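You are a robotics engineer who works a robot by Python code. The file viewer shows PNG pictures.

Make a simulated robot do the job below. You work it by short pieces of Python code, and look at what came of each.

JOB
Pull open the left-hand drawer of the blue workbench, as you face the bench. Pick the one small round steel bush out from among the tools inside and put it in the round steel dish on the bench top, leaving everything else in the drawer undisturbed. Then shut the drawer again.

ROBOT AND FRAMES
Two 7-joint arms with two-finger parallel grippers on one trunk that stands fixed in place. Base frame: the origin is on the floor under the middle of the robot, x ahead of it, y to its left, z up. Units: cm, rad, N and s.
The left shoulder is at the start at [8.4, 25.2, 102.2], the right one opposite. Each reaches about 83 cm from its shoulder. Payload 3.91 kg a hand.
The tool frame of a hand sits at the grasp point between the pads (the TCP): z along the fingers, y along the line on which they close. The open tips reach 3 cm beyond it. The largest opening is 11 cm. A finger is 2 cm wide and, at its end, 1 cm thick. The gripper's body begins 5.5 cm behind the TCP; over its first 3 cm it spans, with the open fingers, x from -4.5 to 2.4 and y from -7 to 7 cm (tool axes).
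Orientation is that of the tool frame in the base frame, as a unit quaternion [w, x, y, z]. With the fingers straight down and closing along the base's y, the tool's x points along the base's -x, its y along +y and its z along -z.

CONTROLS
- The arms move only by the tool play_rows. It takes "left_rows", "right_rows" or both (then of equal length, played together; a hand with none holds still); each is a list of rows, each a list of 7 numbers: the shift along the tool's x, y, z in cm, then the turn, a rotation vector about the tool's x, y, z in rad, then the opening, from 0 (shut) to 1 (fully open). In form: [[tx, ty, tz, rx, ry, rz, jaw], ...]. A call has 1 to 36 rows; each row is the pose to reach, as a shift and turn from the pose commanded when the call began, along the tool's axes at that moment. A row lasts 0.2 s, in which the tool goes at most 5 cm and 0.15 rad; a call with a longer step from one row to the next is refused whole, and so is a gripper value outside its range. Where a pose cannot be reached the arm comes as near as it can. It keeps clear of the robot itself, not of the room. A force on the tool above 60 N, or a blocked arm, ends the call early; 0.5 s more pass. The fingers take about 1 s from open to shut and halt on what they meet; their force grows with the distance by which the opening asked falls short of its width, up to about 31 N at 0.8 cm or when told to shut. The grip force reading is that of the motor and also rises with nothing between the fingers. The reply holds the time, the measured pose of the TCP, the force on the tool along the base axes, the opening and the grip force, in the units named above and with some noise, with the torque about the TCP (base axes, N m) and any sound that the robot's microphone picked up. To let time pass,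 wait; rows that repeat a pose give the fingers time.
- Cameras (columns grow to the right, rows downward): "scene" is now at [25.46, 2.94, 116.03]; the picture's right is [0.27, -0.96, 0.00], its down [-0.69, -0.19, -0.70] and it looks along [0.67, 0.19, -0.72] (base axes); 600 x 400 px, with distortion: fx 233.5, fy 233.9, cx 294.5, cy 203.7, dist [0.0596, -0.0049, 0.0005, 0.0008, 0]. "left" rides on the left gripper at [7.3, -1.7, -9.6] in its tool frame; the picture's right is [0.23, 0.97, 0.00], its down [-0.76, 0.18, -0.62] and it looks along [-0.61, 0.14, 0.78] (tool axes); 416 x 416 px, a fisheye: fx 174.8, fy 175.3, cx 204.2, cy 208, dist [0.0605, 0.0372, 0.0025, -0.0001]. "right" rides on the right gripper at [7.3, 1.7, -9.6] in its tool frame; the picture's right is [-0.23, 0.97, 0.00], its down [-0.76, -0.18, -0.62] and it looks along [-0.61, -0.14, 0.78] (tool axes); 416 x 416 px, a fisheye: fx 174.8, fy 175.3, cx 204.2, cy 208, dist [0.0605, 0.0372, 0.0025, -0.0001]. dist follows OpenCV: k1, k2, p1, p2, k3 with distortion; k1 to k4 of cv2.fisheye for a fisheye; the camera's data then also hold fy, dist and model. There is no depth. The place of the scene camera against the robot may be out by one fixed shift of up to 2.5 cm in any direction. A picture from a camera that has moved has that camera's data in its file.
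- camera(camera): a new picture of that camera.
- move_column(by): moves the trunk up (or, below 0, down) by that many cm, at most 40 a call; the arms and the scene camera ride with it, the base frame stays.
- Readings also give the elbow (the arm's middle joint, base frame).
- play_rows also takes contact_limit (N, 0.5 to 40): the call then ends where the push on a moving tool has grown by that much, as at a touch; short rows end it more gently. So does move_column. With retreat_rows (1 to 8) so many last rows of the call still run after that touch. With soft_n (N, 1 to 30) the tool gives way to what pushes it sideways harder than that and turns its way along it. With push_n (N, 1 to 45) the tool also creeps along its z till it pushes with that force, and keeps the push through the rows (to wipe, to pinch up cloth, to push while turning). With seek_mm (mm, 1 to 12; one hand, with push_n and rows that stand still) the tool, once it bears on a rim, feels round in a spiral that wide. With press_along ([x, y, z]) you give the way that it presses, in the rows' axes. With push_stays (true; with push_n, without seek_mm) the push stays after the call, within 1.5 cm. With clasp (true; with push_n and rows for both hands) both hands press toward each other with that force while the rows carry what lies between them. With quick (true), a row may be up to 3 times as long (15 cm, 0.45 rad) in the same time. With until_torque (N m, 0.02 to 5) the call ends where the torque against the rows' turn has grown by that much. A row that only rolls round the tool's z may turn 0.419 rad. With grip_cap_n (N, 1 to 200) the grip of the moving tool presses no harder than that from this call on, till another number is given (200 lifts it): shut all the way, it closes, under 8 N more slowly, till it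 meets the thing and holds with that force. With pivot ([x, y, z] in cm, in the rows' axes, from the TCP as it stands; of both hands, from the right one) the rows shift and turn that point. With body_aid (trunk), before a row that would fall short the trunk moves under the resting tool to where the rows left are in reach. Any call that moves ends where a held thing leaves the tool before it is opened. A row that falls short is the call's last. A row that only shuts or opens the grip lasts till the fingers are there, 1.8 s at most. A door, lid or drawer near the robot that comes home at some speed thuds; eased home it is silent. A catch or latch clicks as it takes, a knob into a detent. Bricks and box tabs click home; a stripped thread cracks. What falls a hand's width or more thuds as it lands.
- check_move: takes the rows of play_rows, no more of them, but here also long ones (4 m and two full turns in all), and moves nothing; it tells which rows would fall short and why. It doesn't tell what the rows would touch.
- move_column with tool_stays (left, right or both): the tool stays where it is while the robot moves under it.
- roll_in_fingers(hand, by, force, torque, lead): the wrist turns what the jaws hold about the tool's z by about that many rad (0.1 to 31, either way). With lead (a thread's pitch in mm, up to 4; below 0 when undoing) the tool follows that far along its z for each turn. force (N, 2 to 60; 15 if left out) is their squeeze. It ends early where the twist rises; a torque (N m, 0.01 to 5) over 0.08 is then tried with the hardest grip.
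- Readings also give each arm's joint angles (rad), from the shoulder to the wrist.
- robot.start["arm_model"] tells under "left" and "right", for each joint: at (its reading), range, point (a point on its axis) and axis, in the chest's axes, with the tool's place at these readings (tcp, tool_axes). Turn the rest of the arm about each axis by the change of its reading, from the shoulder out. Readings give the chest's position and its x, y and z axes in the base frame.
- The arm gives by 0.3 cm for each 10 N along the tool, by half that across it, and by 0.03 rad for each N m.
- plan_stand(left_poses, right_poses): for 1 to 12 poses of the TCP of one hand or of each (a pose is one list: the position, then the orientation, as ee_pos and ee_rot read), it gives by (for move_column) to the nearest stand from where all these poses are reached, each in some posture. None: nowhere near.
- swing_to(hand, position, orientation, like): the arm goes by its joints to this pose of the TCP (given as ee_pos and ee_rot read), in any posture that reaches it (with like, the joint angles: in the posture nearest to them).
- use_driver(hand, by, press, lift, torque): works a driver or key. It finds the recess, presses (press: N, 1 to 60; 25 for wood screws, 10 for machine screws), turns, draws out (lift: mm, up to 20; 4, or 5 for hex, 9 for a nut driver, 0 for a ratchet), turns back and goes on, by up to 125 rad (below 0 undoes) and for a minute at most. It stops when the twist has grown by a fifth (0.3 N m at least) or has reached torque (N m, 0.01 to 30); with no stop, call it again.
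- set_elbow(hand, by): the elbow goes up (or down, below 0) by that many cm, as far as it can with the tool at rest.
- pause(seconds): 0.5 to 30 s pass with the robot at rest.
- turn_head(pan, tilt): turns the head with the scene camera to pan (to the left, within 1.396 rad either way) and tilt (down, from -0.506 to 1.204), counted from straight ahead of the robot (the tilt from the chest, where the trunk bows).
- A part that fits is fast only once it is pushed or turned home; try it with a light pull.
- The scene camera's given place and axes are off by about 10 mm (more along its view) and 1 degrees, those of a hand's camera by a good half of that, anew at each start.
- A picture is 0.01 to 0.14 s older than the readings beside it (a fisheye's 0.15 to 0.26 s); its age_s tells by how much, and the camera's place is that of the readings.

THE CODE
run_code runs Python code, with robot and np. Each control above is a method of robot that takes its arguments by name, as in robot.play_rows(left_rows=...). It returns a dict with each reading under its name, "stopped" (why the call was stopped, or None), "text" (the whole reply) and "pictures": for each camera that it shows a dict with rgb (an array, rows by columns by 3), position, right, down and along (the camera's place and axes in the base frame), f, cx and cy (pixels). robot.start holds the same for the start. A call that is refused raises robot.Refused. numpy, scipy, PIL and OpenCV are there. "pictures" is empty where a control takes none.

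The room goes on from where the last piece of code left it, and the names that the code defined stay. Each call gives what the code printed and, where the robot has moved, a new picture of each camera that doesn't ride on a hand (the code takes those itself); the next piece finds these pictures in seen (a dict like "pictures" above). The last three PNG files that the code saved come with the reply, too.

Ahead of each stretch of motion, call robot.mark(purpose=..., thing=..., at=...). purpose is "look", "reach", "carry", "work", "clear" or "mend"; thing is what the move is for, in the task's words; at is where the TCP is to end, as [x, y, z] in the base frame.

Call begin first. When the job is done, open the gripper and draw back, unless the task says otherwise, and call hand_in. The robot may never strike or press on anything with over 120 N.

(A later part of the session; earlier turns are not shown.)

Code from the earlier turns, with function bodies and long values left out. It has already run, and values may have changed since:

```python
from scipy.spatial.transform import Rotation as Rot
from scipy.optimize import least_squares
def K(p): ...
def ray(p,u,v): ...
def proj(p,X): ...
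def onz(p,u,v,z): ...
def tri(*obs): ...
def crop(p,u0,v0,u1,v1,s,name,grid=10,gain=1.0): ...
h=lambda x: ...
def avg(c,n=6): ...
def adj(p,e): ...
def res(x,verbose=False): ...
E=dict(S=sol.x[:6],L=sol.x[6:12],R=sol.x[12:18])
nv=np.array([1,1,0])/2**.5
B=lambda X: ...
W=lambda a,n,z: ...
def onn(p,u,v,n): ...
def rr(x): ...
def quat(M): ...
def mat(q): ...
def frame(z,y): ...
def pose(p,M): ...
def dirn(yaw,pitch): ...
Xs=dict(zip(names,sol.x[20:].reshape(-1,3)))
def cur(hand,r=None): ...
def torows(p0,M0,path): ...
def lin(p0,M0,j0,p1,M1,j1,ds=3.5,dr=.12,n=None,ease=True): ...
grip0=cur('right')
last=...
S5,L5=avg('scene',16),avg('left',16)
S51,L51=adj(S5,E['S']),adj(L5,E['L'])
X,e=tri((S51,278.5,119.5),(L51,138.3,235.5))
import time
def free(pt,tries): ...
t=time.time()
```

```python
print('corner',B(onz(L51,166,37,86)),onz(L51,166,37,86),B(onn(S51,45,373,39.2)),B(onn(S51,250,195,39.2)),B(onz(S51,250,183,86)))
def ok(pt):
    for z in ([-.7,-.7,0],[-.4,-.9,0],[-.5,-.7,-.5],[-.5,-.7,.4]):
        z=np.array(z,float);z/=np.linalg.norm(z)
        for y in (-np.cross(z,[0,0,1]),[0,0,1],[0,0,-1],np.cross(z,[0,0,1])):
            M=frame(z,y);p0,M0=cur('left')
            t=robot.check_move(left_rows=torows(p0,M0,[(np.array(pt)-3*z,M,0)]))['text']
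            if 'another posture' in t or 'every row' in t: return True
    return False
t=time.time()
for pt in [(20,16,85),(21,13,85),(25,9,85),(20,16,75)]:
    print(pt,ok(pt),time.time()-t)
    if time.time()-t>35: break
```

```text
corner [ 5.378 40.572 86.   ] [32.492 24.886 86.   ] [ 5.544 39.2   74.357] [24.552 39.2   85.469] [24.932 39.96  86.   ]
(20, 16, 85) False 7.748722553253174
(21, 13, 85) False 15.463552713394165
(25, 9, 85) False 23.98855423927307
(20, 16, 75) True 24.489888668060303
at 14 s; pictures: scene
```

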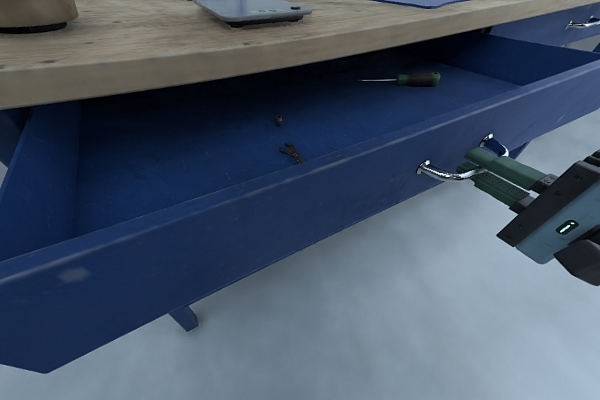

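```python
def tiltM(deg,yaw=45):
    return frame(dirn(yaw,90-deg),dirn(yaw+90,0))
Mg=tiltM(24)
p0,M0=cur('left')
gb=W(41.4,60,75)-2.2*Mg[:,2]
path=lin(p0,M0,1,gb-10*Mg[:,2],Mg,.5)+[(gb,Mg,.5),(gb-10*Mg[:,2],Mg,0),(W(38,54,99),Mg,0),(W(25,68,101),Mg,0),(W(8.5,82.5,100),Mg,0),(W(8.5,82.5,93),Mg,0)]
cl=robot.check_move(left_rows=torows(p0,M0,path))['text'];print(cl)
p0,M0=cur('right');D=9;N=10
path=[(p0-nv*D*(3*t*t-2*t**3),M0,0) for t in np.arange(1,N+1)/N]
cr=robot.check_move(right_rows=torows(p0,M0,path))['text'];print(cr)
if 'every row' in cr and 'every row' in cl:
    robot.mark(purpose='work',thing='left-hand drawer',at=[float(v) for v in p0-nv*D])
    last=robot.play_rows(right_rows=torows(p0,M0,path),contact_limit=14); print(last['text'])
    print(B(cur('right')[0]))
    S6,L6=avg('scene',12),avg('left',12)
    crop(L6,0,0,416,416,2.5,'b.png',grid=50,gain=1.2)
    crop(S6,0,0,600,400,2,'c.png',grid=50,gain=1.6)
```

```text
left hand would fall short: row 8, 9, 10, 11, 12, 13, 14, 15, 16, 17 (row 8: joint 2 at its end (1 is at the shoulder); short by 2.5 cm and 0.07 rad; another posture of the arm reaches the last pose; with body_aid the robot looks for a place from which the rows are in reach)
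every row is in reach
at 14 s; pictures: scene
```

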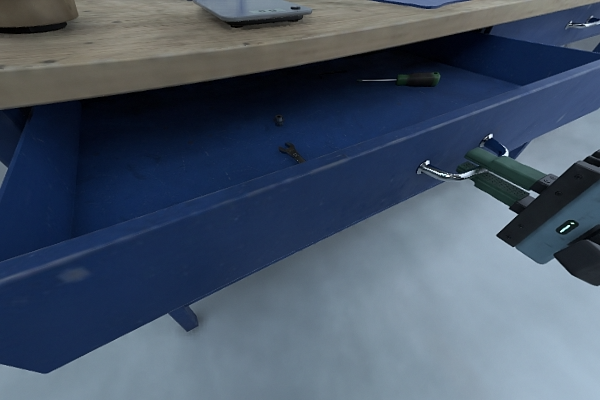

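```python
AM=robot.start['arm_model']
def fk(hand,q,r=None):
    r=r or last; m=AM[hand]; Rm=np.eye(3);t=np.zeros(3);pts=[]
    for i in range(7):
        p=np.array(m['point'][i]);ax=np.array(m['axis'][i]);ax/=np.linalg.norm(ax)
        pts.append(Rm@p+t)
        Ri=Rot.from_rotvec(ax*(q[i]-m['at'][i])).as_matrix()
        t=Rm@(p-Ri@p)+t;Rm=Rm@Ri
    C=np.array(r['chest axes']).T;c=np.array(r['chest position'])
    return C@(Rm@np.array(m['tcp'])+t)+c,C@Rm@np.array(m['tool_axes']).T,np.array(pts)@C.T+c
ql=np.array(last['left_joint angles']);print(fk('left',ql))
lim=np.array(AM['left']['range'])
def ik(hand,p,M,q0,w=.02):
    f=lambda q:np.r_[fk(hand,q)[0]-p,30*Rot.from_matrix(M.T@fk(hand,q)[1]).as_rotvec(),w*(q-q0)]
    s=least_squares(f,np.clip(q0,lim[:,0]+.06,lim[:,1]-.06),bounds=(lim[:,0]+.05,lim[:,1]-.05),max_nfev=60)
    return s.x,np.linalg.norm(s.fun[:6])
rng=np.random.default_rng(0)
for name,tp in [('grasp',gb),('above',gb-18*Mg[:,2]),('dish',W(8.5,82.5,93))]:
    sols=[]
    for i in range(25):
        q,e=ik('left',tp,Mg,rng.uniform(lim[:,0],lim[:,1]))
        if e<.1: sols.append(q)
    print(name)
    for q in sorted(sols,key=lambda q:q[2]): print(q,fk('left',q)[2][3])
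```

```text
(array([43.96 , 31.828, 99.705]), array([[-1.   , -0.001, -0.001],
       [-0.001,  1.   ,  0.002],
       [ 0.001,  0.002, -1.   ]]), array([[ 11.812,  18.28 ,  87.43 ],
       [ 11.812,  25.28 ,  87.428],
       [ 13.467,  32.748,  93.844],
       [ 19.736,  48.732, 109.87 ],
       [ 28.141,  44.617, 114.121],
       [ 43.978,  31.783, 118.709],
       [ 43.972,  31.796, 113.208]]))
grasp
[ 2.901 -0.018 -2.516  1.135  2.139 -1.147  1.592] [ 40.85   22.916 103.787]
[ 2.657  0.176 -1.971  1.135 -1.54   1.468 -1.447] [43.521 28.403 97.491]
[ 2.636  0.185 -1.93   1.135  1.566 -1.492  1.695] [43.674 28.632 96.916]
[ 2.504  0.216 -1.683  1.135 -1.79   1.635 -1.463] [44.428 29.497 93.335]
[ 2.265  0.19  -1.241  1.135 -2.191  1.867 -1.568] [45.034 28.783 86.759]
[ 2.245  0.183 -1.201  1.135 -2.23   1.885 -1.582] [45.039 28.579 86.187]
[ 2.174  0.15  -1.063  1.135  0.769 -1.946  1.501] [44.985 27.665 84.22 ]
[ 2.162  0.143 -1.038  1.135 -2.4    1.957 -1.652] [44.964 27.474 83.876]
[ 2.162  0.143 -1.037  1.135  0.741 -1.957  1.489] [44.963 27.464 83.865]
above
[ 2.917  0.056 -1.876  1.02   1.793 -1.722  1.636] [ 39.83   24.274 105.606]
[ 2.835  0.074 -1.712  1.02  -1.501  1.812 -1.492] [ 41.006  24.79  103.673]
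[ 2.82   0.076 -1.682  1.02  -1.528  1.828 -1.491] [ 41.205  24.842 103.313]
[ 2.756  0.079 -1.557  1.02  -1.647  1.897 -1.493] [ 42.005  24.929 101.735]
[ 2.735  0.078 -1.515  1.02   1.455 -1.919  1.647] [ 42.252  24.905 101.202]
[ 2.7    0.075 -1.447  1.02  -1.753  1.957 -1.501] [ 42.635  24.822 100.32 ]
[ 2.699  0.075 -1.446  1.02   1.388 -1.957  1.641] [ 42.638  24.817 100.311]
[ 2.699  0.075 -1.446  1.02   1.388 -1.957  1.641] [ 42.638  24.817 100.311]
[ 2.699  0.075 -1.446  1.02   1.388 -1.957  1.641] [ 42.638  24.817 100.311]
[ 2.699  0.075 -1.446  1.02   1.388 -1.957  1.641] [ 42.638  24.817 100.311]
dish
[ 2.917  0.941 -1.831  1.174 -1.691  1.681 -2.211] [30.321 50.477 99.216]
[ 2.702  0.951 -1.456  1.174  1.251 -1.813  0.901] [31.835 50.629 95.969]
[ 2.468  0.903 -1.033  1.174  1.    -1.957  0.829] [33.948 49.809 92.405]
[ 2.468  0.903 -1.033  1.174  1.    -1.957  0.829] [33.948 49.809 92.405]
[ 2.468  0.903 -1.033  1.174  1.    -1.957  0.829] [33.948 49.809 92.405]
[ 2.468  0.903 -1.033  1.174  1.    -1.957  0.829] [33.948 49.809 92.405]
[ 0.216  2.516  0.269  1.174  2.167 -1.22   0.819] [ 28.142  44.137 109.658]
[ 0.216  2.516  0.269  1.174 -0.975  1.22  -2.322] [ 28.14   44.137 109.66 ]
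[ 0.215  2.513  0.274  1.174  2.162 -1.222  0.821] [ 28.138  44.2   109.607]
[ 0.163  2.412  0.48   1.174  1.977 -1.325  0.88 ] [ 28.153  46.443 107.467]
[ 2.302  0.057  0.675  1.174 -1.    -1.957 -0.181] [44.955 29.061 89.338]
[ 2.306  0.052  0.686  1.174 -1.012 -1.951 -0.185] [44.965 28.913 89.458]
[ 0.043  2.297  0.793  1.174  1.749 -1.473  0.925] [ 28.702  48.756 104.161]
[ 0.036  2.292  0.809  1.174 -1.403  1.48  -2.215] [ 28.738  48.844 104.001]
[ 0.01   2.277  0.864  1.174  1.704 -1.504  0.93 ] [ 28.885  49.124 103.44 ]
[-0.021  2.261  0.928  1.174  1.665 -1.531  0.933] [ 29.062  49.412 102.806]
[ 2.426 -0.061  0.95   1.174 -1.29  -1.788 -0.261] [44.775 25.691 92.88 ]
[ 2.446 -0.075  0.99   1.174  1.813  1.763  2.874] [44.679 25.297 93.443]
[ 2.612 -0.15   1.297  1.174 -1.61  -1.569 -0.287] [43.452 23.178 97.959]
[-0.248  2.197  1.352  1.174  1.429 -1.696  0.929] [30.48  50.531 98.842]
[ 2.66  -0.161  1.382  1.174 -1.685 -1.517 -0.283] [42.975 22.861 99.238]
[-0.547  2.205  1.876  1.173  1.144 -1.878  0.874] [32.724 50.4   94.357]
at 14 s; pictures: none, as the robot has not moved
```

```python
def stand(up):
    t=up/14.4; ang=.7437+(.6029-.7437)*t
    return {'chest position':[10.33+(6.67-10.33)*t,0,88.79+14.49*t],'chest axes':[[np.cos(ang),0,-np.sin(ang)],[0,1,0],[np.sin(ang),0,np.cos(ang)]]}
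def ik3(p,M,q3,r,q0):
    def f(x):
        q=np.r_[x[:2],q3,x[2:]];a,b,_=fk('left',q,r)
        return np.r_[a-p,30*Rot.from_matrix(M.T@b).as_rotvec()]
    s=least_squares(f,np.delete(q0,2));return np.r_[s.x[:2],q3,s.x[2:]],np.linalg.norm(s.fun)
qg=np.array([2.6,.2,-1.9,1.1,1.6,-1.5,1.65])
for up in (0,10,14):
  r=stand(up);print('UP',up)
  for name,tp in [('grasp',gb),('above',gb-18*Mg[:,2]),('dish',W(8.5,82.5,93))]:
    for q3 in (-2.1,-1.6,-1.1):
        q,e=ik3(tp,Mg,q3,r,qg);print(name,q,round(e,2),fk('left',q,r)[2][3])
r=stand(12)
qa,_=ik3(np.array([44,31.8,111.7]),cur('left')[1],.78,r,ql)
qb,_=ik3(gb-20*Mg[:,2],Mg,-1.7,r,qg)
print(qa,qb)
for t in np.linspace(0,1,11):
    p,M,pts=fk('left',qa+(qb-qa)*t,r);print(round(t,1),p,B(p),M[:,2],pts[3])
```

```text
UP 0
grasp [ 2.722  0.146 -2.1    1.136  1.717 -1.391  1.687] 0.0 [42.979 27.486 99.235]
grasp [ 2.458  0.221 -1.6    1.136  1.279 -1.68   1.666] 0.0 [44.599 29.563 92.107]
grasp [ 2.192  0.162 -1.1    1.136  0.809 -1.93   1.517] 0.0 [44.995 27.923 84.741]
above [ 3.024  0.01  -2.1    1.022  2.004 -1.602  1.595] 0.0 [ 38.05   22.955 107.99 ]
above [ 2.777  0.081 -1.6    1.022  1.536 -1.873  1.65 ] 0.0 [ 41.734  24.916 102.284]
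above [ 2.528  0.025 -1.1    1.022  1.023 -2.137  1.563] 0.0 [44.091 23.364 95.833]
dish [ 3.062  0.905 -2.1    1.171  1.598 -1.577  0.933] 0.0 [ 29.398  49.766 101.697]
dish [ 2.784  0.953 -1.6    1.171  1.328 -1.762  0.913] 0.0 [31.211 50.586 97.197]
dish [ 2.503  0.915 -1.1    1.171  1.044 -1.933  0.841] 0.0 [33.557 49.947 92.984]
UP 10
grasp [ 2.403  0.097 -2.1    0.991  1.587 -1.287  1.687] 0.0 [ 42.459  25.854 102.361]
grasp [ 2.172  0.163 -1.6    0.991  1.135 -1.539  1.633] 0.0 [42.673 27.65  96.089]
grasp [ 1.939  0.111 -1.1    0.991  0.666 -1.74   1.474] 0.0 [41.848 26.23  89.799]
above [ 2.752  0.036 -2.1    1.105  1.859 -1.471  1.705] 0.0 [ 38.848  23.808 113.348]
above [ 2.485  0.113 -1.6    1.105  1.392 -1.769  1.722] 0.0 [ 41.616  25.958 106.428]
above [ 2.216  0.052 -1.1    1.105  0.884 -2.039  1.59 ] 0.0 [42.759 24.258 98.985]
dish [ 2.781  0.949 -2.1    1.246  1.532 -1.398  1.026] 0.0 [ 28.36   50.735 107.867]
dish [ 2.486  0.997 -1.6    1.246  1.289 -1.582  0.997] 0.0 [ 29.257  51.515 103.042]
dish [ 2.188  0.959 -1.1    1.246  1.039 -1.75   0.924] 0.0 [30.716 50.908 98.397]
UP 14
grasp [ 2.268  0.059 -2.1    0.882  1.549 -1.244  1.658] 0.0 [ 41.787  24.569 103.259]
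grasp [ 2.062  0.118 -1.6    0.882  1.088 -1.467  1.599] 0.0 [41.582 26.137 97.801]
grasp [ 1.853  0.071 -1.1    0.882  0.618 -1.641  1.448] 0.0 [40.491 24.896 92.382]
above [ 2.631  0.034 -2.1    1.1    1.795 -1.429  1.732] 0.0 [ 39.05   23.752 114.998]
above [ 2.366  0.111 -1.6    1.1    1.327 -1.726  1.73 ] 0.0 [ 41.244  25.89  107.922]
above [ 2.098  0.05  -1.1    1.1    0.82  -1.986  1.583] 0.0 [ 41.789  24.199 100.455]
dish [ 2.658  0.945 -2.1    1.24   1.51  -1.322  1.053] 0.0 [ 28.249  50.664 110.376]
dish [ 2.364  0.993 -1.6    1.24   1.268 -1.505  1.019] 0.0 [ 28.747  51.448 105.496]
dish [ 2.068  0.956 -1.1    1.24   1.022 -1.672  0.943] 0.0 [ 29.82   50.838 100.749]
[ 0.319  2.354  0.78   1.677  2.358 -1.76   0.619] [ 2.517  0.095 -1.7    1.098  1.484 -1.709  1.736]
0.0 [ 44.   31.8 111.7] [  8.627  53.599 111.7  ] [ 0. -0. -1.] [ 18.488  47.299 122.848]
0.1 [ 42.958  43.196 111.268] [ -0.168  60.92  111.268] [ 0.112 -0.13  -0.985] [ 13.129  52.642 118.281]
0.2 [ 41.758  51.597 106.653] [ -6.958  66.012 106.653] [ 0.187 -0.27  -0.945] [ 10.225  56.397 111.587]
0.3 [42.474 55.391 99.282] [-9.134 69.201 99.282] [ 0.211 -0.412 -0.887] [ 10.474  58.283 104.11 ]
0.4 [45.81  54.015 91.634] [-5.801 70.587 91.634] [ 0.176 -0.535 -0.826] [13.875 58.161 97.386]
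0.5 [50.945 48.062 85.966] [ 2.039 70.009 85.966] [ 0.088 -0.609 -0.789] [19.726 56.048 92.784]
0.6 [56.251 39.056 83.371] [12.159 67.392 83.371] [-0.025 -0.601 -0.799] [26.782 52.115 91.19 ]
0.7 [60.361 28.964 83.648] [22.201 63.163 83.648] [-0.107 -0.493 -0.863] [33.566 46.667 92.819]
0.8 [62.89  19.609 85.961] [30.604 58.335 85.961] [-0.098 -0.285 -0.954] [38.703 40.1   97.194]
0.9 [64.341 12.142 89.762] [36.91  54.082 89.762] [ 0.04  -0.007 -0.999] [ 41.225  32.856 103.299]
1.0 [65.316  6.767 95.281] [41.4   50.97  95.281] [ 0.288  0.288 -0.914] [ 40.737  25.38  109.835]
at 14 s; pictures: none, as the robot has not moved
```

```python
def swinginfo(qa,qb,r):
    ps=np.array([fk('left',qa+(qb-qa)*t,r)[0] for t in np.linspace(0,1,21)])
    d=ps[-1]-ps[0];s=np.clip((ps-ps[0])@d/(d@d),0,1)
    dev=np.linalg.norm(ps-ps[0]-s[:,None]*d,axis=1).max()
    i=ps[:,2].argmin()
    return dev,B(ps[i]),np.linalg.norm(np.diff(ps,axis=0),axis=1).sum()
r=stand(14)
qa,_=ik3(np.array([44,31.8,113.7]),cur('left')[1],.77,r,ql)
for a,n,z in [(41,48,102),(36,50,104),(30,52,106),(36,52,110),(25,56,108)]:
  for tilt in (24,35):
    for q3 in (-1.9,-1.5,-1.2):
        qb,e=ik3(W(a,n,z),tiltM(tilt),q3,r,qg)
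        print((a,n,z),tilt,qb.round(2),np.min(np.minimum(qb-lim[:,0],lim[:,1]-qb)).round(2),*[np.round(v,1) for v in swinginfo(qa,qb,r)])
```

```text
(41, 48, 102) 24 [ 2.7   0.03 -1.9   1.07  1.76 -1.64  1.73] 0.27 28.3 [15.6 64.7 88.6] 94.9
(41, 48, 102) 24 [ 2.48  0.05 -1.5   1.07  1.38 -1.88  1.73] 0.13 30.6 [10.4 68.1 87.4] 99.5
(41, 48, 102) 24 [ 2.32  0.02 -1.2   1.07  1.07 -2.05  1.66] -0.04 32.7 [12.6 68.5 86. ] 104.3
(41, 48, 102) 35 [ 2.7   0.01 -1.9   1.16  1.59 -1.67  1.82] 0.27 28.8 [15.7 64.3 87.7] 95.7
(41, 48, 102) 35 [ 2.46  0.04 -1.5   1.16  1.19 -1.93  1.77] 0.07 31.5 [10.  67.9 86.1] 101.1
(41, 48, 102) 35 [ 2.28  0.   -1.2   1.16  0.86 -2.1   1.66] -0.09 34.0 [11.9 68.6 84.4] 106.5
(36, 50, 104) 24 [ 2.78  0.19 -1.9   1.28  1.77 -1.65  1.76] 0.19 25.8 [12.9 64.2 92.1] 85.3
(36, 50, 104) 24 [ 2.53  0.22 -1.5   1.28  1.44 -1.91  1.77] 0.09 27.9 [ 7.7 67.2 90.9] 89.3
(36, 50, 104) 24 [ 2.35  0.18 -1.2   1.28  1.16 -2.11  1.71] -0.1 29.8 [ 9.3 67.7 89.6] 93.6
(36, 50, 104) 35 [ 2.78  0.17 -1.9   1.37  1.6  -1.69  1.85] 0.19 26.2 [13.1 63.9 91.2] 86.3
(36, 50, 104) 35 [ 2.51  0.21 -1.5   1.37  1.26 -1.97  1.81] 0.04 28.7 [ 7.3 67.1 89.7] 90.8
(36, 50, 104) 35 [ 2.31  0.16 -1.2   1.37  0.96 -2.16  1.7 ] -0.16 31.0 [ 8.7 67.8 88.2] 95.7
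(30, 52, 106) 24 [ 2.85  0.37 -1.9   1.48  1.78 -1.68  1.76] 0.11 23.9 [ 9.6 63.6 95.1] 75.9
(30, 52, 106) 24 [ 2.59  0.41 -1.5   1.48  1.51 -1.95  1.78] 0.06 25.6 [ 4.5 66.  94.2] 78.9
(30, 52, 106) 24 [ 2.39  0.36 -1.2   1.48  1.28 -2.15  1.74] -0.14 27.2 [ 5.8 66.4 93.2] 82.3
(30, 52, 106) 35 [ 2.86  0.36 -1.9   1.57  1.62 -1.71  1.85] 0.11 24.3 [ 9.7 63.3 94.2] 76.9
(30, 52, 106) 35 [ 2.57  0.39 -1.5   1.57  1.34 -2.    1.83] 0.01 26.4 [ 4.3 65.9 93.1] 80.3
(30, 52, 106) 35 [ 2.35  0.35 -1.2   1.57  1.08 -2.21  1.73] -0.2 28.2 [ 5.4 66.6 92. ] 84.2
(36, 52, 110) 24 [ 2.83  0.15 -1.9   1.08  1.81 -1.73  1.59] 0.13 26.7 [ 7.5 67.8 93. ] 90.1
(36, 52, 110) 24 [ 2.63  0.17 -1.5   1.08  1.46 -1.95  1.6 ] 0.06 28.5 [ 7.7 69.3 92.4] 93.5
(36, 52, 110) 24 [ 2.47  0.14 -1.2   1.08  1.17 -2.11  1.56] -0.11 30.3 [ 4.7 71.  91.6] 97.4
(36, 52, 110) 35 [ 2.85  0.15 -1.9   1.2   1.65 -1.73  1.68] 0.12 26.7 [ 7.8 67.4 92.6] 90.1
(36, 52, 110) 35 [ 2.61  0.18 -1.5   1.2   1.29 -1.98  1.65] 0.03 28.9 [ 7.5 69.  91.7] 94.0
(36, 52, 110) 35 [ 2.44  0.14 -1.2   1.2   0.99 -2.15  1.56] -0.14 30.9 [ 4.3 70.9 90.6] 98.4
(25, 56, 108) 24 [ 2.9   0.53 -1.9   1.54  1.76 -1.71  1.67] 0.07 23.9 [ 5.9 64.6 96.4] 71.1
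(25, 56, 108) 24 [ 2.63  0.56 -1.5   1.54  1.52 -1.96  1.69] 0.04 25.3 [ 5.  65.8 96.2] 72.9
(25, 56, 108) 24 [ 2.43  0.52 -1.2   1.54  1.32 -2.15  1.66] -0.14 26.5 [ 2.4 67.  95.6] 75.2
(25, 56, 108) 35 [ 2.9   0.52 -1.9   1.65  1.59 -1.73  1.76] 0.06 24.2 [ 6.  64.4 95.7] 71.8
(25, 56, 108) 35 [ 2.61  0.55 -1.5   1.65  1.35 -2.    1.73] 0.01 25.8 [ 1.1 66.4 95.4] 73.9
(25, 56, 108) 35 [ 2.4   0.51 -1.2   1.65  1.14 -2.19  1.66] -0.18 27.2 [ 2.  67.1 94.7] 76.5
at 14 s; pictures: none, as the robot has not moved
```

```python
pr,_=cur('right')
robot.mark(purpose='work',thing='left-hand drawer',at=[float(v) for v in pr-nv*9])
last=robot.move_column(by=14,tool_stays='right'); print(last['text'])
p0,M0=cur('right');print(B(p0));D=9;N=10
path=[(p0-nv*D*(3*t*t-2*t**3),M0,0) for t in np.arange(1,N+1)/N]
cr=robot.check_move(right_rows=torows(p0,M0,path))['text'];print(cr)
if 'every row' in cr and not last['stopped'] and np.linalg.norm(last['right_contact_force'])<20 and last['right_opening']>.8:
    last=robot.play_rows(right_rows=torows(p0,M0,path),contact_limit=14); print(last['text'])
    print(B(cur('right')[0]))
S6,L6=avg('scene',12),avg('left',12)
crop(L6,0,0,416,416,2.5,'b.png',grid=50,gain=1.2)
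crop(S6,0,0,600,400,2,'c.png',grid=50,gain=1.4)
```

```text
clock: 16.7
left_ee_pos: [44.17, 31.79, 113.47]
left_ee_rot: [0.0, -0.001, 1.0, -0.001]
left_contact_force: [0.0, -0.4, -0.1]
left_wrist_torque: [0.0, 0.0, 0.0]
left_opening: 10.99
left_finger_force: 0.1
left_joint angles: [0.335, 2.405, 0.684, 1.665, 2.398, -1.705, 0.565]
left_elbow: [17.77, 46.25, 126.36]
right_ee_pos: [63.1, -13.78, 79.81]
right_ee_rot: [0.27, 0.271, 0.653, 0.654]
right_contact_force: [-0.3, 1.8, 4.6]
right_wrist_torque: [0.03, -0.13, -0.14]
right_opening: 1.1
right_finger_force: 30.9
right_joint angles: [1.337, 0.791, -1.079, 1.695, -2.18, -0.086, -1.532]
right_elbow: [26.48, -46.85, 83.79]
trunk travel left (down, up): [-27.9, 23.5]
chest position: [6.71, 0.02, 103.07]
chest axes: [[0.8222, -0.0001, -0.5693], [0.0, 1.0, -0.0002], [0.5693, 0.0002, 0.8222]]
head pan, tilt: [0.274, 0.798]
[54.362 34.875 79.81 ]
every row is in reach
clock: 20.9
left_ee_pos: [44.06, 31.73, 113.69]
left_ee_rot: [0.001, -0.001, 1.0, -0.001]
left_contact_force: [1.0, -0.1, 0.4]
left_wrist_torque: [-0.01, 0.0, -0.01]
left_opening: 10.99
left_finger_force: 0.0
left_joint angles: [0.337, 2.405, 0.686, 1.665, 2.398, -1.707, 0.565]
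left_elbow: [17.55, 46.15, 126.47]
right_ee_pos: [56.88, -20.18, 79.94]
right_ee_rot: [0.271, 0.271, 0.654, 0.652]
right_contact_force: [2.1, 2.7, 1.7]
right_wrist_torque: [-0.03, 0.0, -0.13]
right_opening: 1.1
right_finger_force: 30.9
right_joint angles: [1.197, 1.045, -1.037, 1.901, -2.159, -0.182, -1.52]
right_elbow: [20.17, -52.6, 86.92]
right joints allow a turn about the tool's z of: [4.712, -2.094]
trunk travel left (down, up): [-27.9, 23.5]
chest position: [6.75, 0.02, 103.06]
chest axes: [[0.8219, -0.0001, -0.5696], [0.0, 1.0, -0.0002], [0.5696, 0.0002, 0.8219]]
head pan, tilt: [0.274, 0.798]
[54.49  25.951 79.94 ]
at 21 s; pictures: scene, b.png, c.png
```

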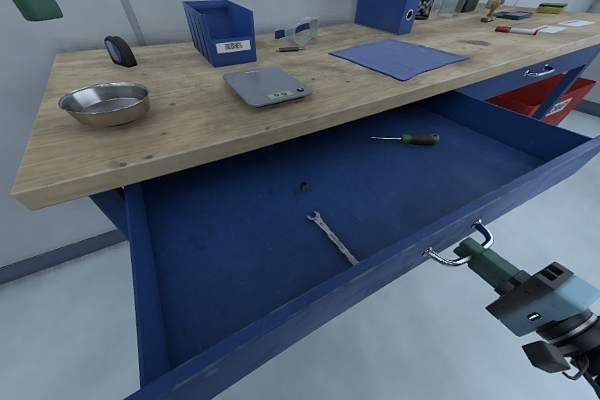

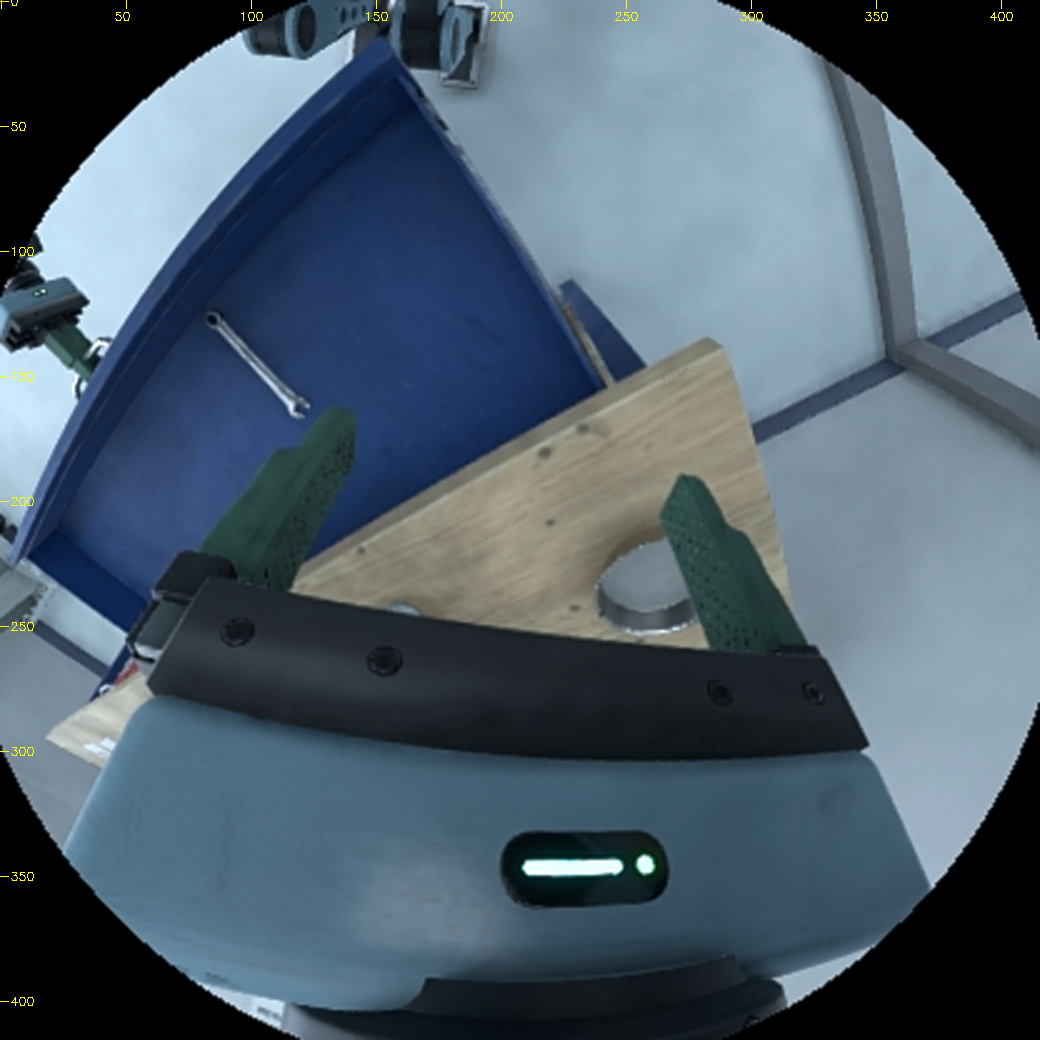

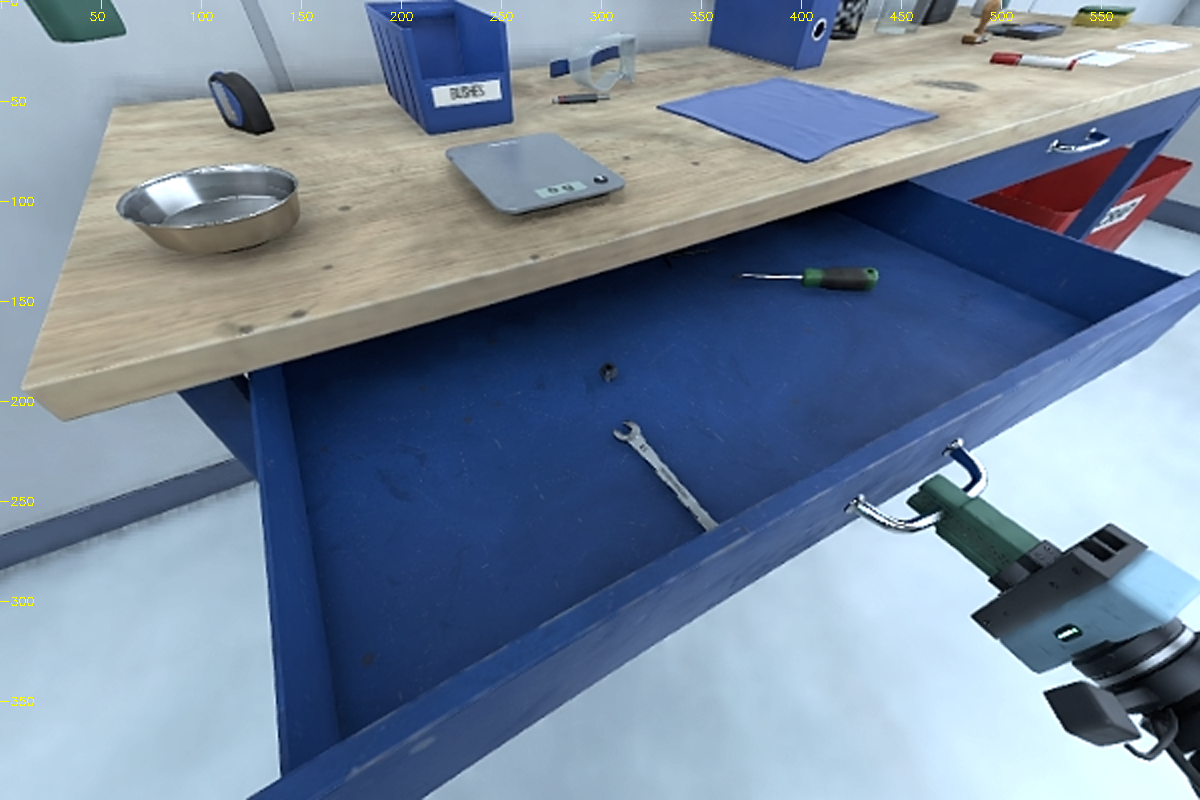

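```python
def shift(p,d): q=dict(p);q['position']=np.array(p['position'])+d;return q
S61,L61=adj(S6,E['S']),adj(L6,E['L'])
crop(S6,285,170,330,230,16,'a.png',gain=2.5)
d=-8.93*nv
top,e=tri((shift(S51,d),278.2,116),(shift(L51,d),137.3,236.8),(S61,304.3,183.5));print('top',B(top),e)
sp,e=tri((shift(S51,d),286,148),(S61,312.5,215.5),(L61,120.5,163.3));print('spanner',B(sp),e)
pw=W(38,48,104)
qb,e=ik3(pw,Mg,-1.8,last,qg);print(qb,e)
robot.mark(purpose='reach',thing='small round steel bush',at=[float(v) for v in gb])
try:
    last=robot.swing_to(hand='left',position=[float(v) for v in pw],orientation=[float(v) for v in quat(Mg)],like=[float(v) for v in qb]);print(last['text'])
    L7=avg('left',10);crop(L7,0,0,416,416,2.5,'b.png',grid=50,gain=1.2)
except robot.Refused as ex: print('refused',ex)
```

```text
top [41.421 59.825 75.633] [0.1, 0.38, 0.42]
spanner [38.658 51.174 73.564] [0.14, 0.34, 0.26]
[ 2.707  0.129 -1.8    1.212  1.704 -1.72   1.779] 6.421151836819773e-12
clock: 27.0
left_ee_pos: [60.81, 7.17, 103.92]
left_ee_rot: [0.193, -0.374, 0.903, 0.079]
left_contact_force: [-0.1, 0.1, -0.4]
left_wrist_torque: [0.02, 0.02, 0.0]
left_opening: 10.99
left_finger_force: 0.0
left_joint angles: [2.67, 0.138, -1.735, 1.215, 1.648, -1.761, 1.787]
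left_elbow: [37.78, 26.93, 117.27]
right_ee_pos: [56.84, -20.22, 79.94]
right_ee_rot: [0.271, 0.271, 0.654, 0.652]
right_contact_force: [0.4, 2.5, 0.1]
right_wrist_torque: [0.07, 0.01, 0.14]
right_opening: 1.1
right_finger_force: 31.1
right_joint angles: [1.178, 1.042, -1.014, 1.902, -2.199, -0.171, -1.487]
right_elbow: [20.2, -52.52, 86.96]
trunk travel left (down, up): [-27.9, 23.5]
chest position: [6.75, 0.01, 103.03]
chest axes: [[0.8218, -0.0001, -0.5698], [0.0, 1.0, -0.0001], [0.5698, 0.0001, 0.8218]]
head pan, tilt: [0.274, 0.798]
at 27 s; pictures: scene, a.png, b.png
```

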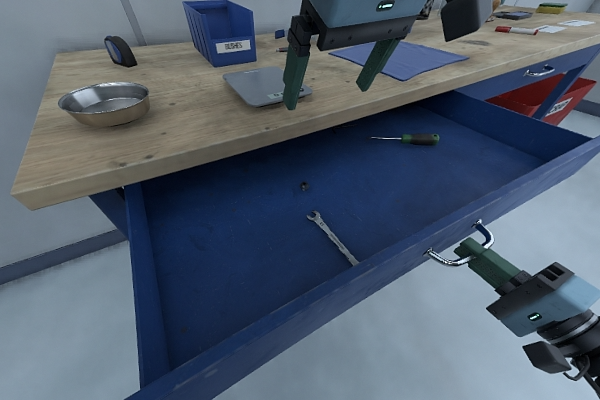

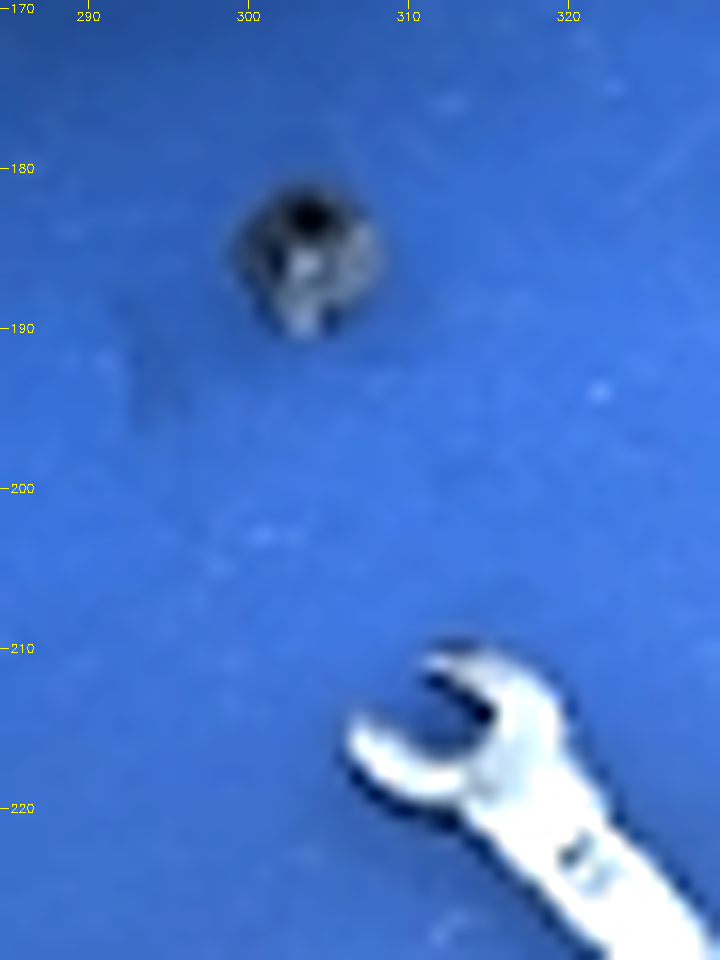

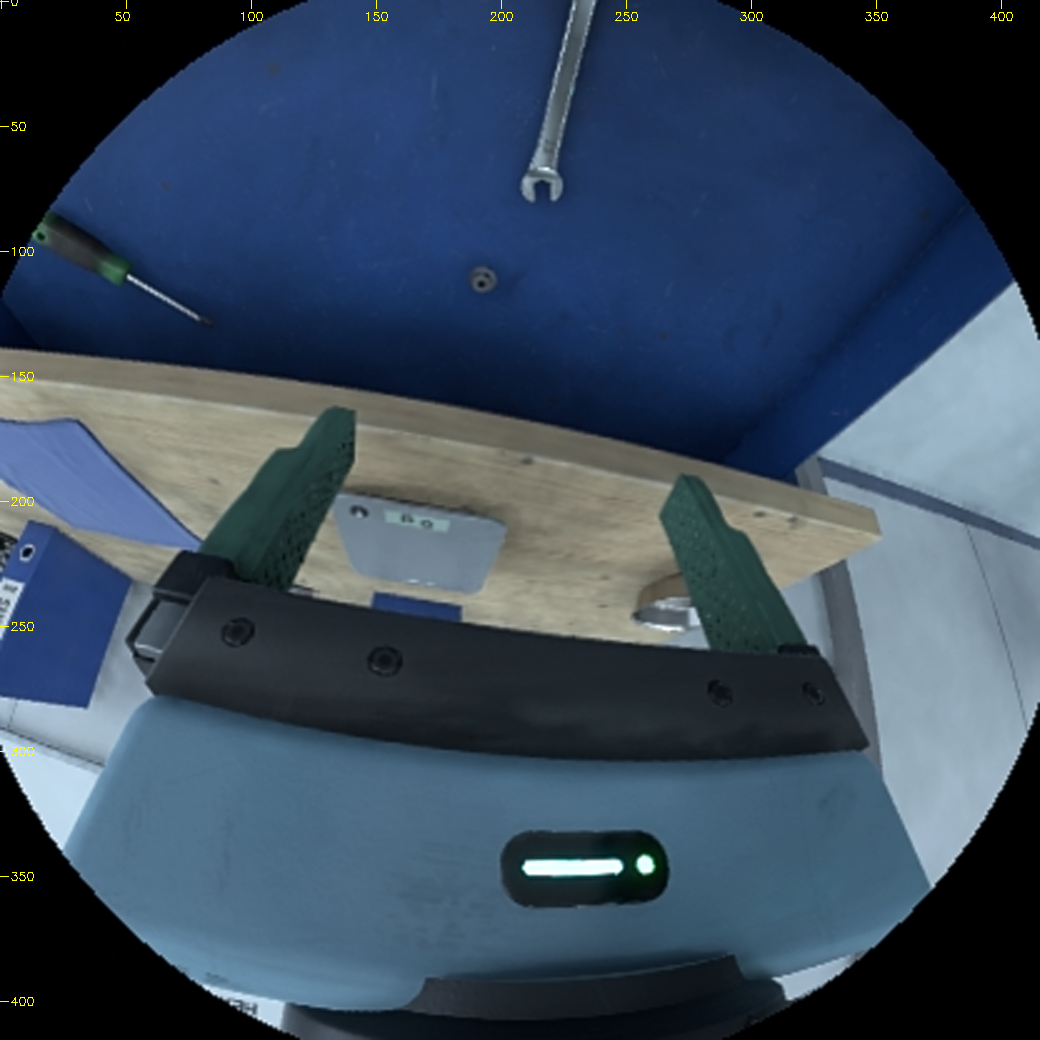

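```python
r7=last;S7=avg('scene',12)
crop(L7,170,55,240,130,13,'a.png',gain=1.8)
crop(L7,110,150,360,260,5,'b.png',gain=1.3)
crop(S7,265,30,410,140,8,'c.png',gain=1.5)
L71=adj(L7,E['L']);S71=adj(S7,E['S'])
top,e=tri((shift(S51,d),278.2,116),(shift(L51,d),137.3,236.8),(S61,303.9,183.0),(L71,192.2,112.7));print('top',B(top),e)
for n in ['k1','k2','k5','c']: print(n,proj(L71,Xs[n]))
pc,Mc=cur('left')
tips=[pc+Mc@np.array(v) for v in [(1,5.5,3),(-1,5.5,3),(1,-5.5,3),(-1,-5.5,3)]]
print(proj(S71,tips)); print(proj(L71,tips)); print(proj(L7,tips))
```

```text
top [41.046 59.454 75.988] [0.11, 0.47, 0.26, 0.21]
k1 [[315.297 206.545]]
k2 [[301.924 204.221]]
k5 [[208.559 182.786]]
c [[351.129 214.198]]
[[295.781 106.436]
 [289.001  94.755]
 [362.242  89.553]
 [355.249  79.337]]
[[269.25  187.579]
 [260.212 205.299]
 [139.845 161.212]
 [139.306 182.585]]
[[269.178 188.051]
 [260.203 205.579]
 [141.696 161.321]
 [140.889 182.486]]
at 27 s; pictures: a.png, b.png, c.png
```

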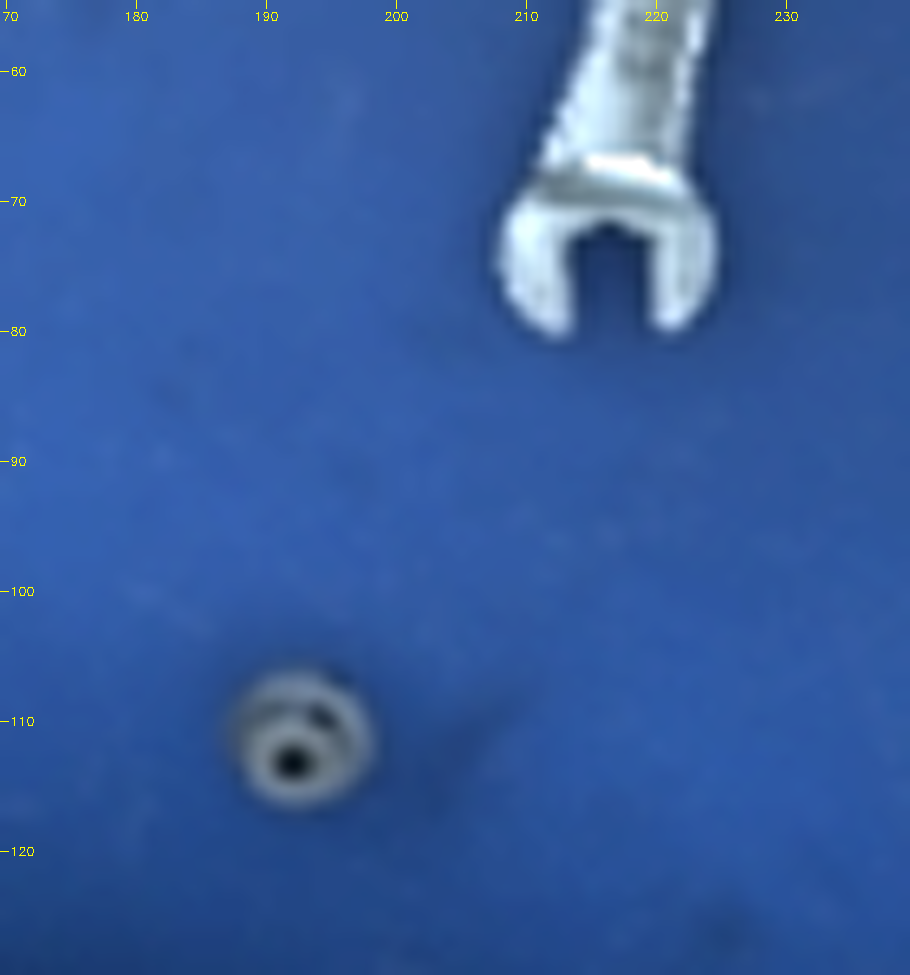

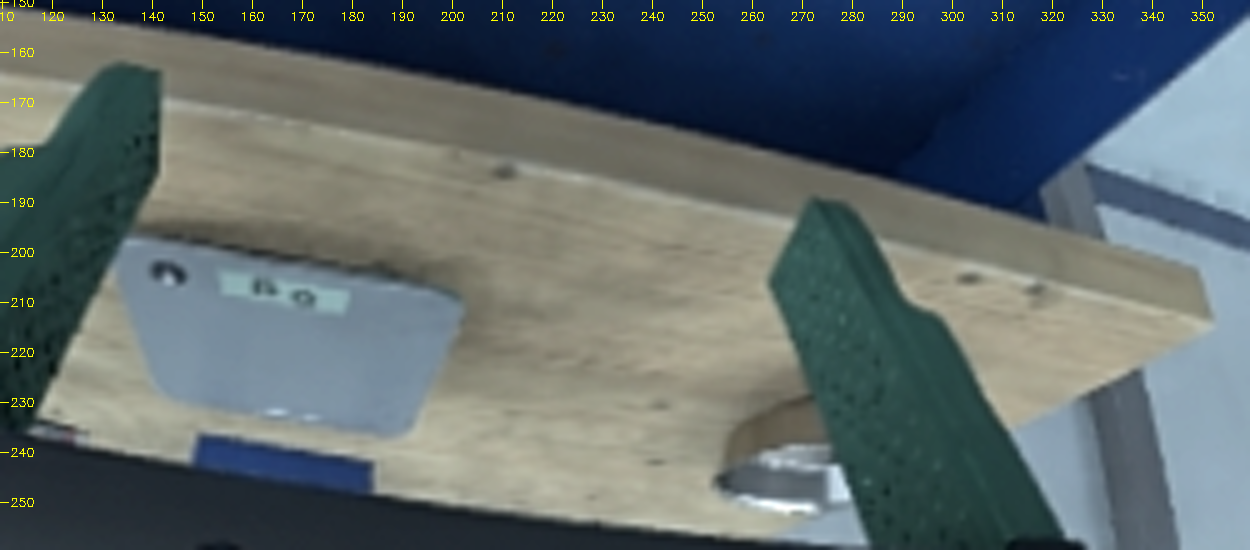

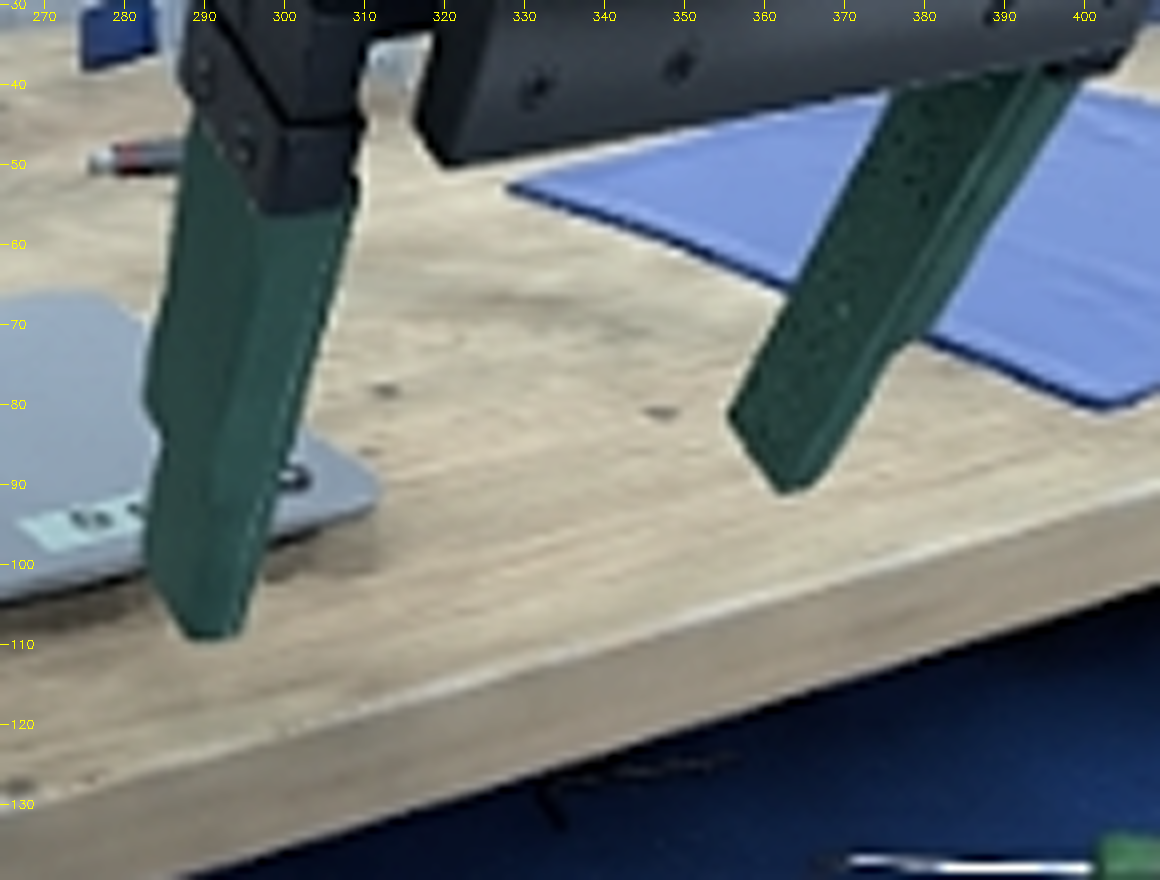

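```python
gb=W(41.0,59.4,75.2)-2.3*Mg[:,2]
p0,M0=cur('left')
path=lin(p0,M0,1,gb-6*Mg[:,2],Mg,.5,ds=3)
t=robot.check_move(left_rows=torows(p0,M0,path+[(gb,Mg,.5)]))['text'];print(t)
if 'every row' in t:
    robot.mark(purpose='reach',thing='small round steel bush',at=[float(v) for v in gb])
    last=robot.play_rows(left_rows=torows(p0,M0,path));print(last['text'])
    r8=last;L8,S8=avg('left',12),avg('scene',12)
    crop(L8,0,0,416,416,2,'a.png',grid=50,gain=1.2)
    crop(L8,140,20,280,230,6,'b.png',gain=1.6)
    crop(S8,270,130,350,230,11,'c.png',gain=2)
```

```text
every row is in reach
clock: 29.5
left_ee_pos: [68.63, 10.67, 83.09]
left_ee_rot: [0.189, -0.373, 0.905, 0.081]
left_contact_force: [-0.4, 0.1, -0.4]
left_wrist_torque: [0.04, 0.02, -0.02]
left_opening: 5.53
left_finger_force: 0.0
left_joint angles: [2.313, 0.126, -1.894, 1.051, 1.428, -1.436, 1.726]
left_elbow: [41.64, 26.8, 105.55]
right_ee_pos: [56.83, -20.23, 79.94]
right_ee_rot: [0.271, 0.271, 0.654, 0.652]
right_contact_force: [0.9, 1.1, 0.7]
right_wrist_torque: [0.07, 0.02, 0.23]
right_opening: 1.1
right_finger_force: 30.9
right_joint angles: [1.18, 1.042, -1.018, 1.901, -2.199, -0.175, -1.485]
right_elbow: [20.2, -52.52, 86.96]
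left joints allow a turn about the tool's z of: [4.712, -1.222]
trunk travel left (down, up): [-27.9, 23.5]
chest position: [6.73, 0.02, 103.11]
chest axes: [[0.8222, -0.0001, -0.5692], [0.0, 1.0, -0.0002], [0.5692, 0.0001, 0.8222]]
head pan, tilt: [0.274, 0.798]
at 29 s; pictures: scene, a.png, b.png, c.png
```

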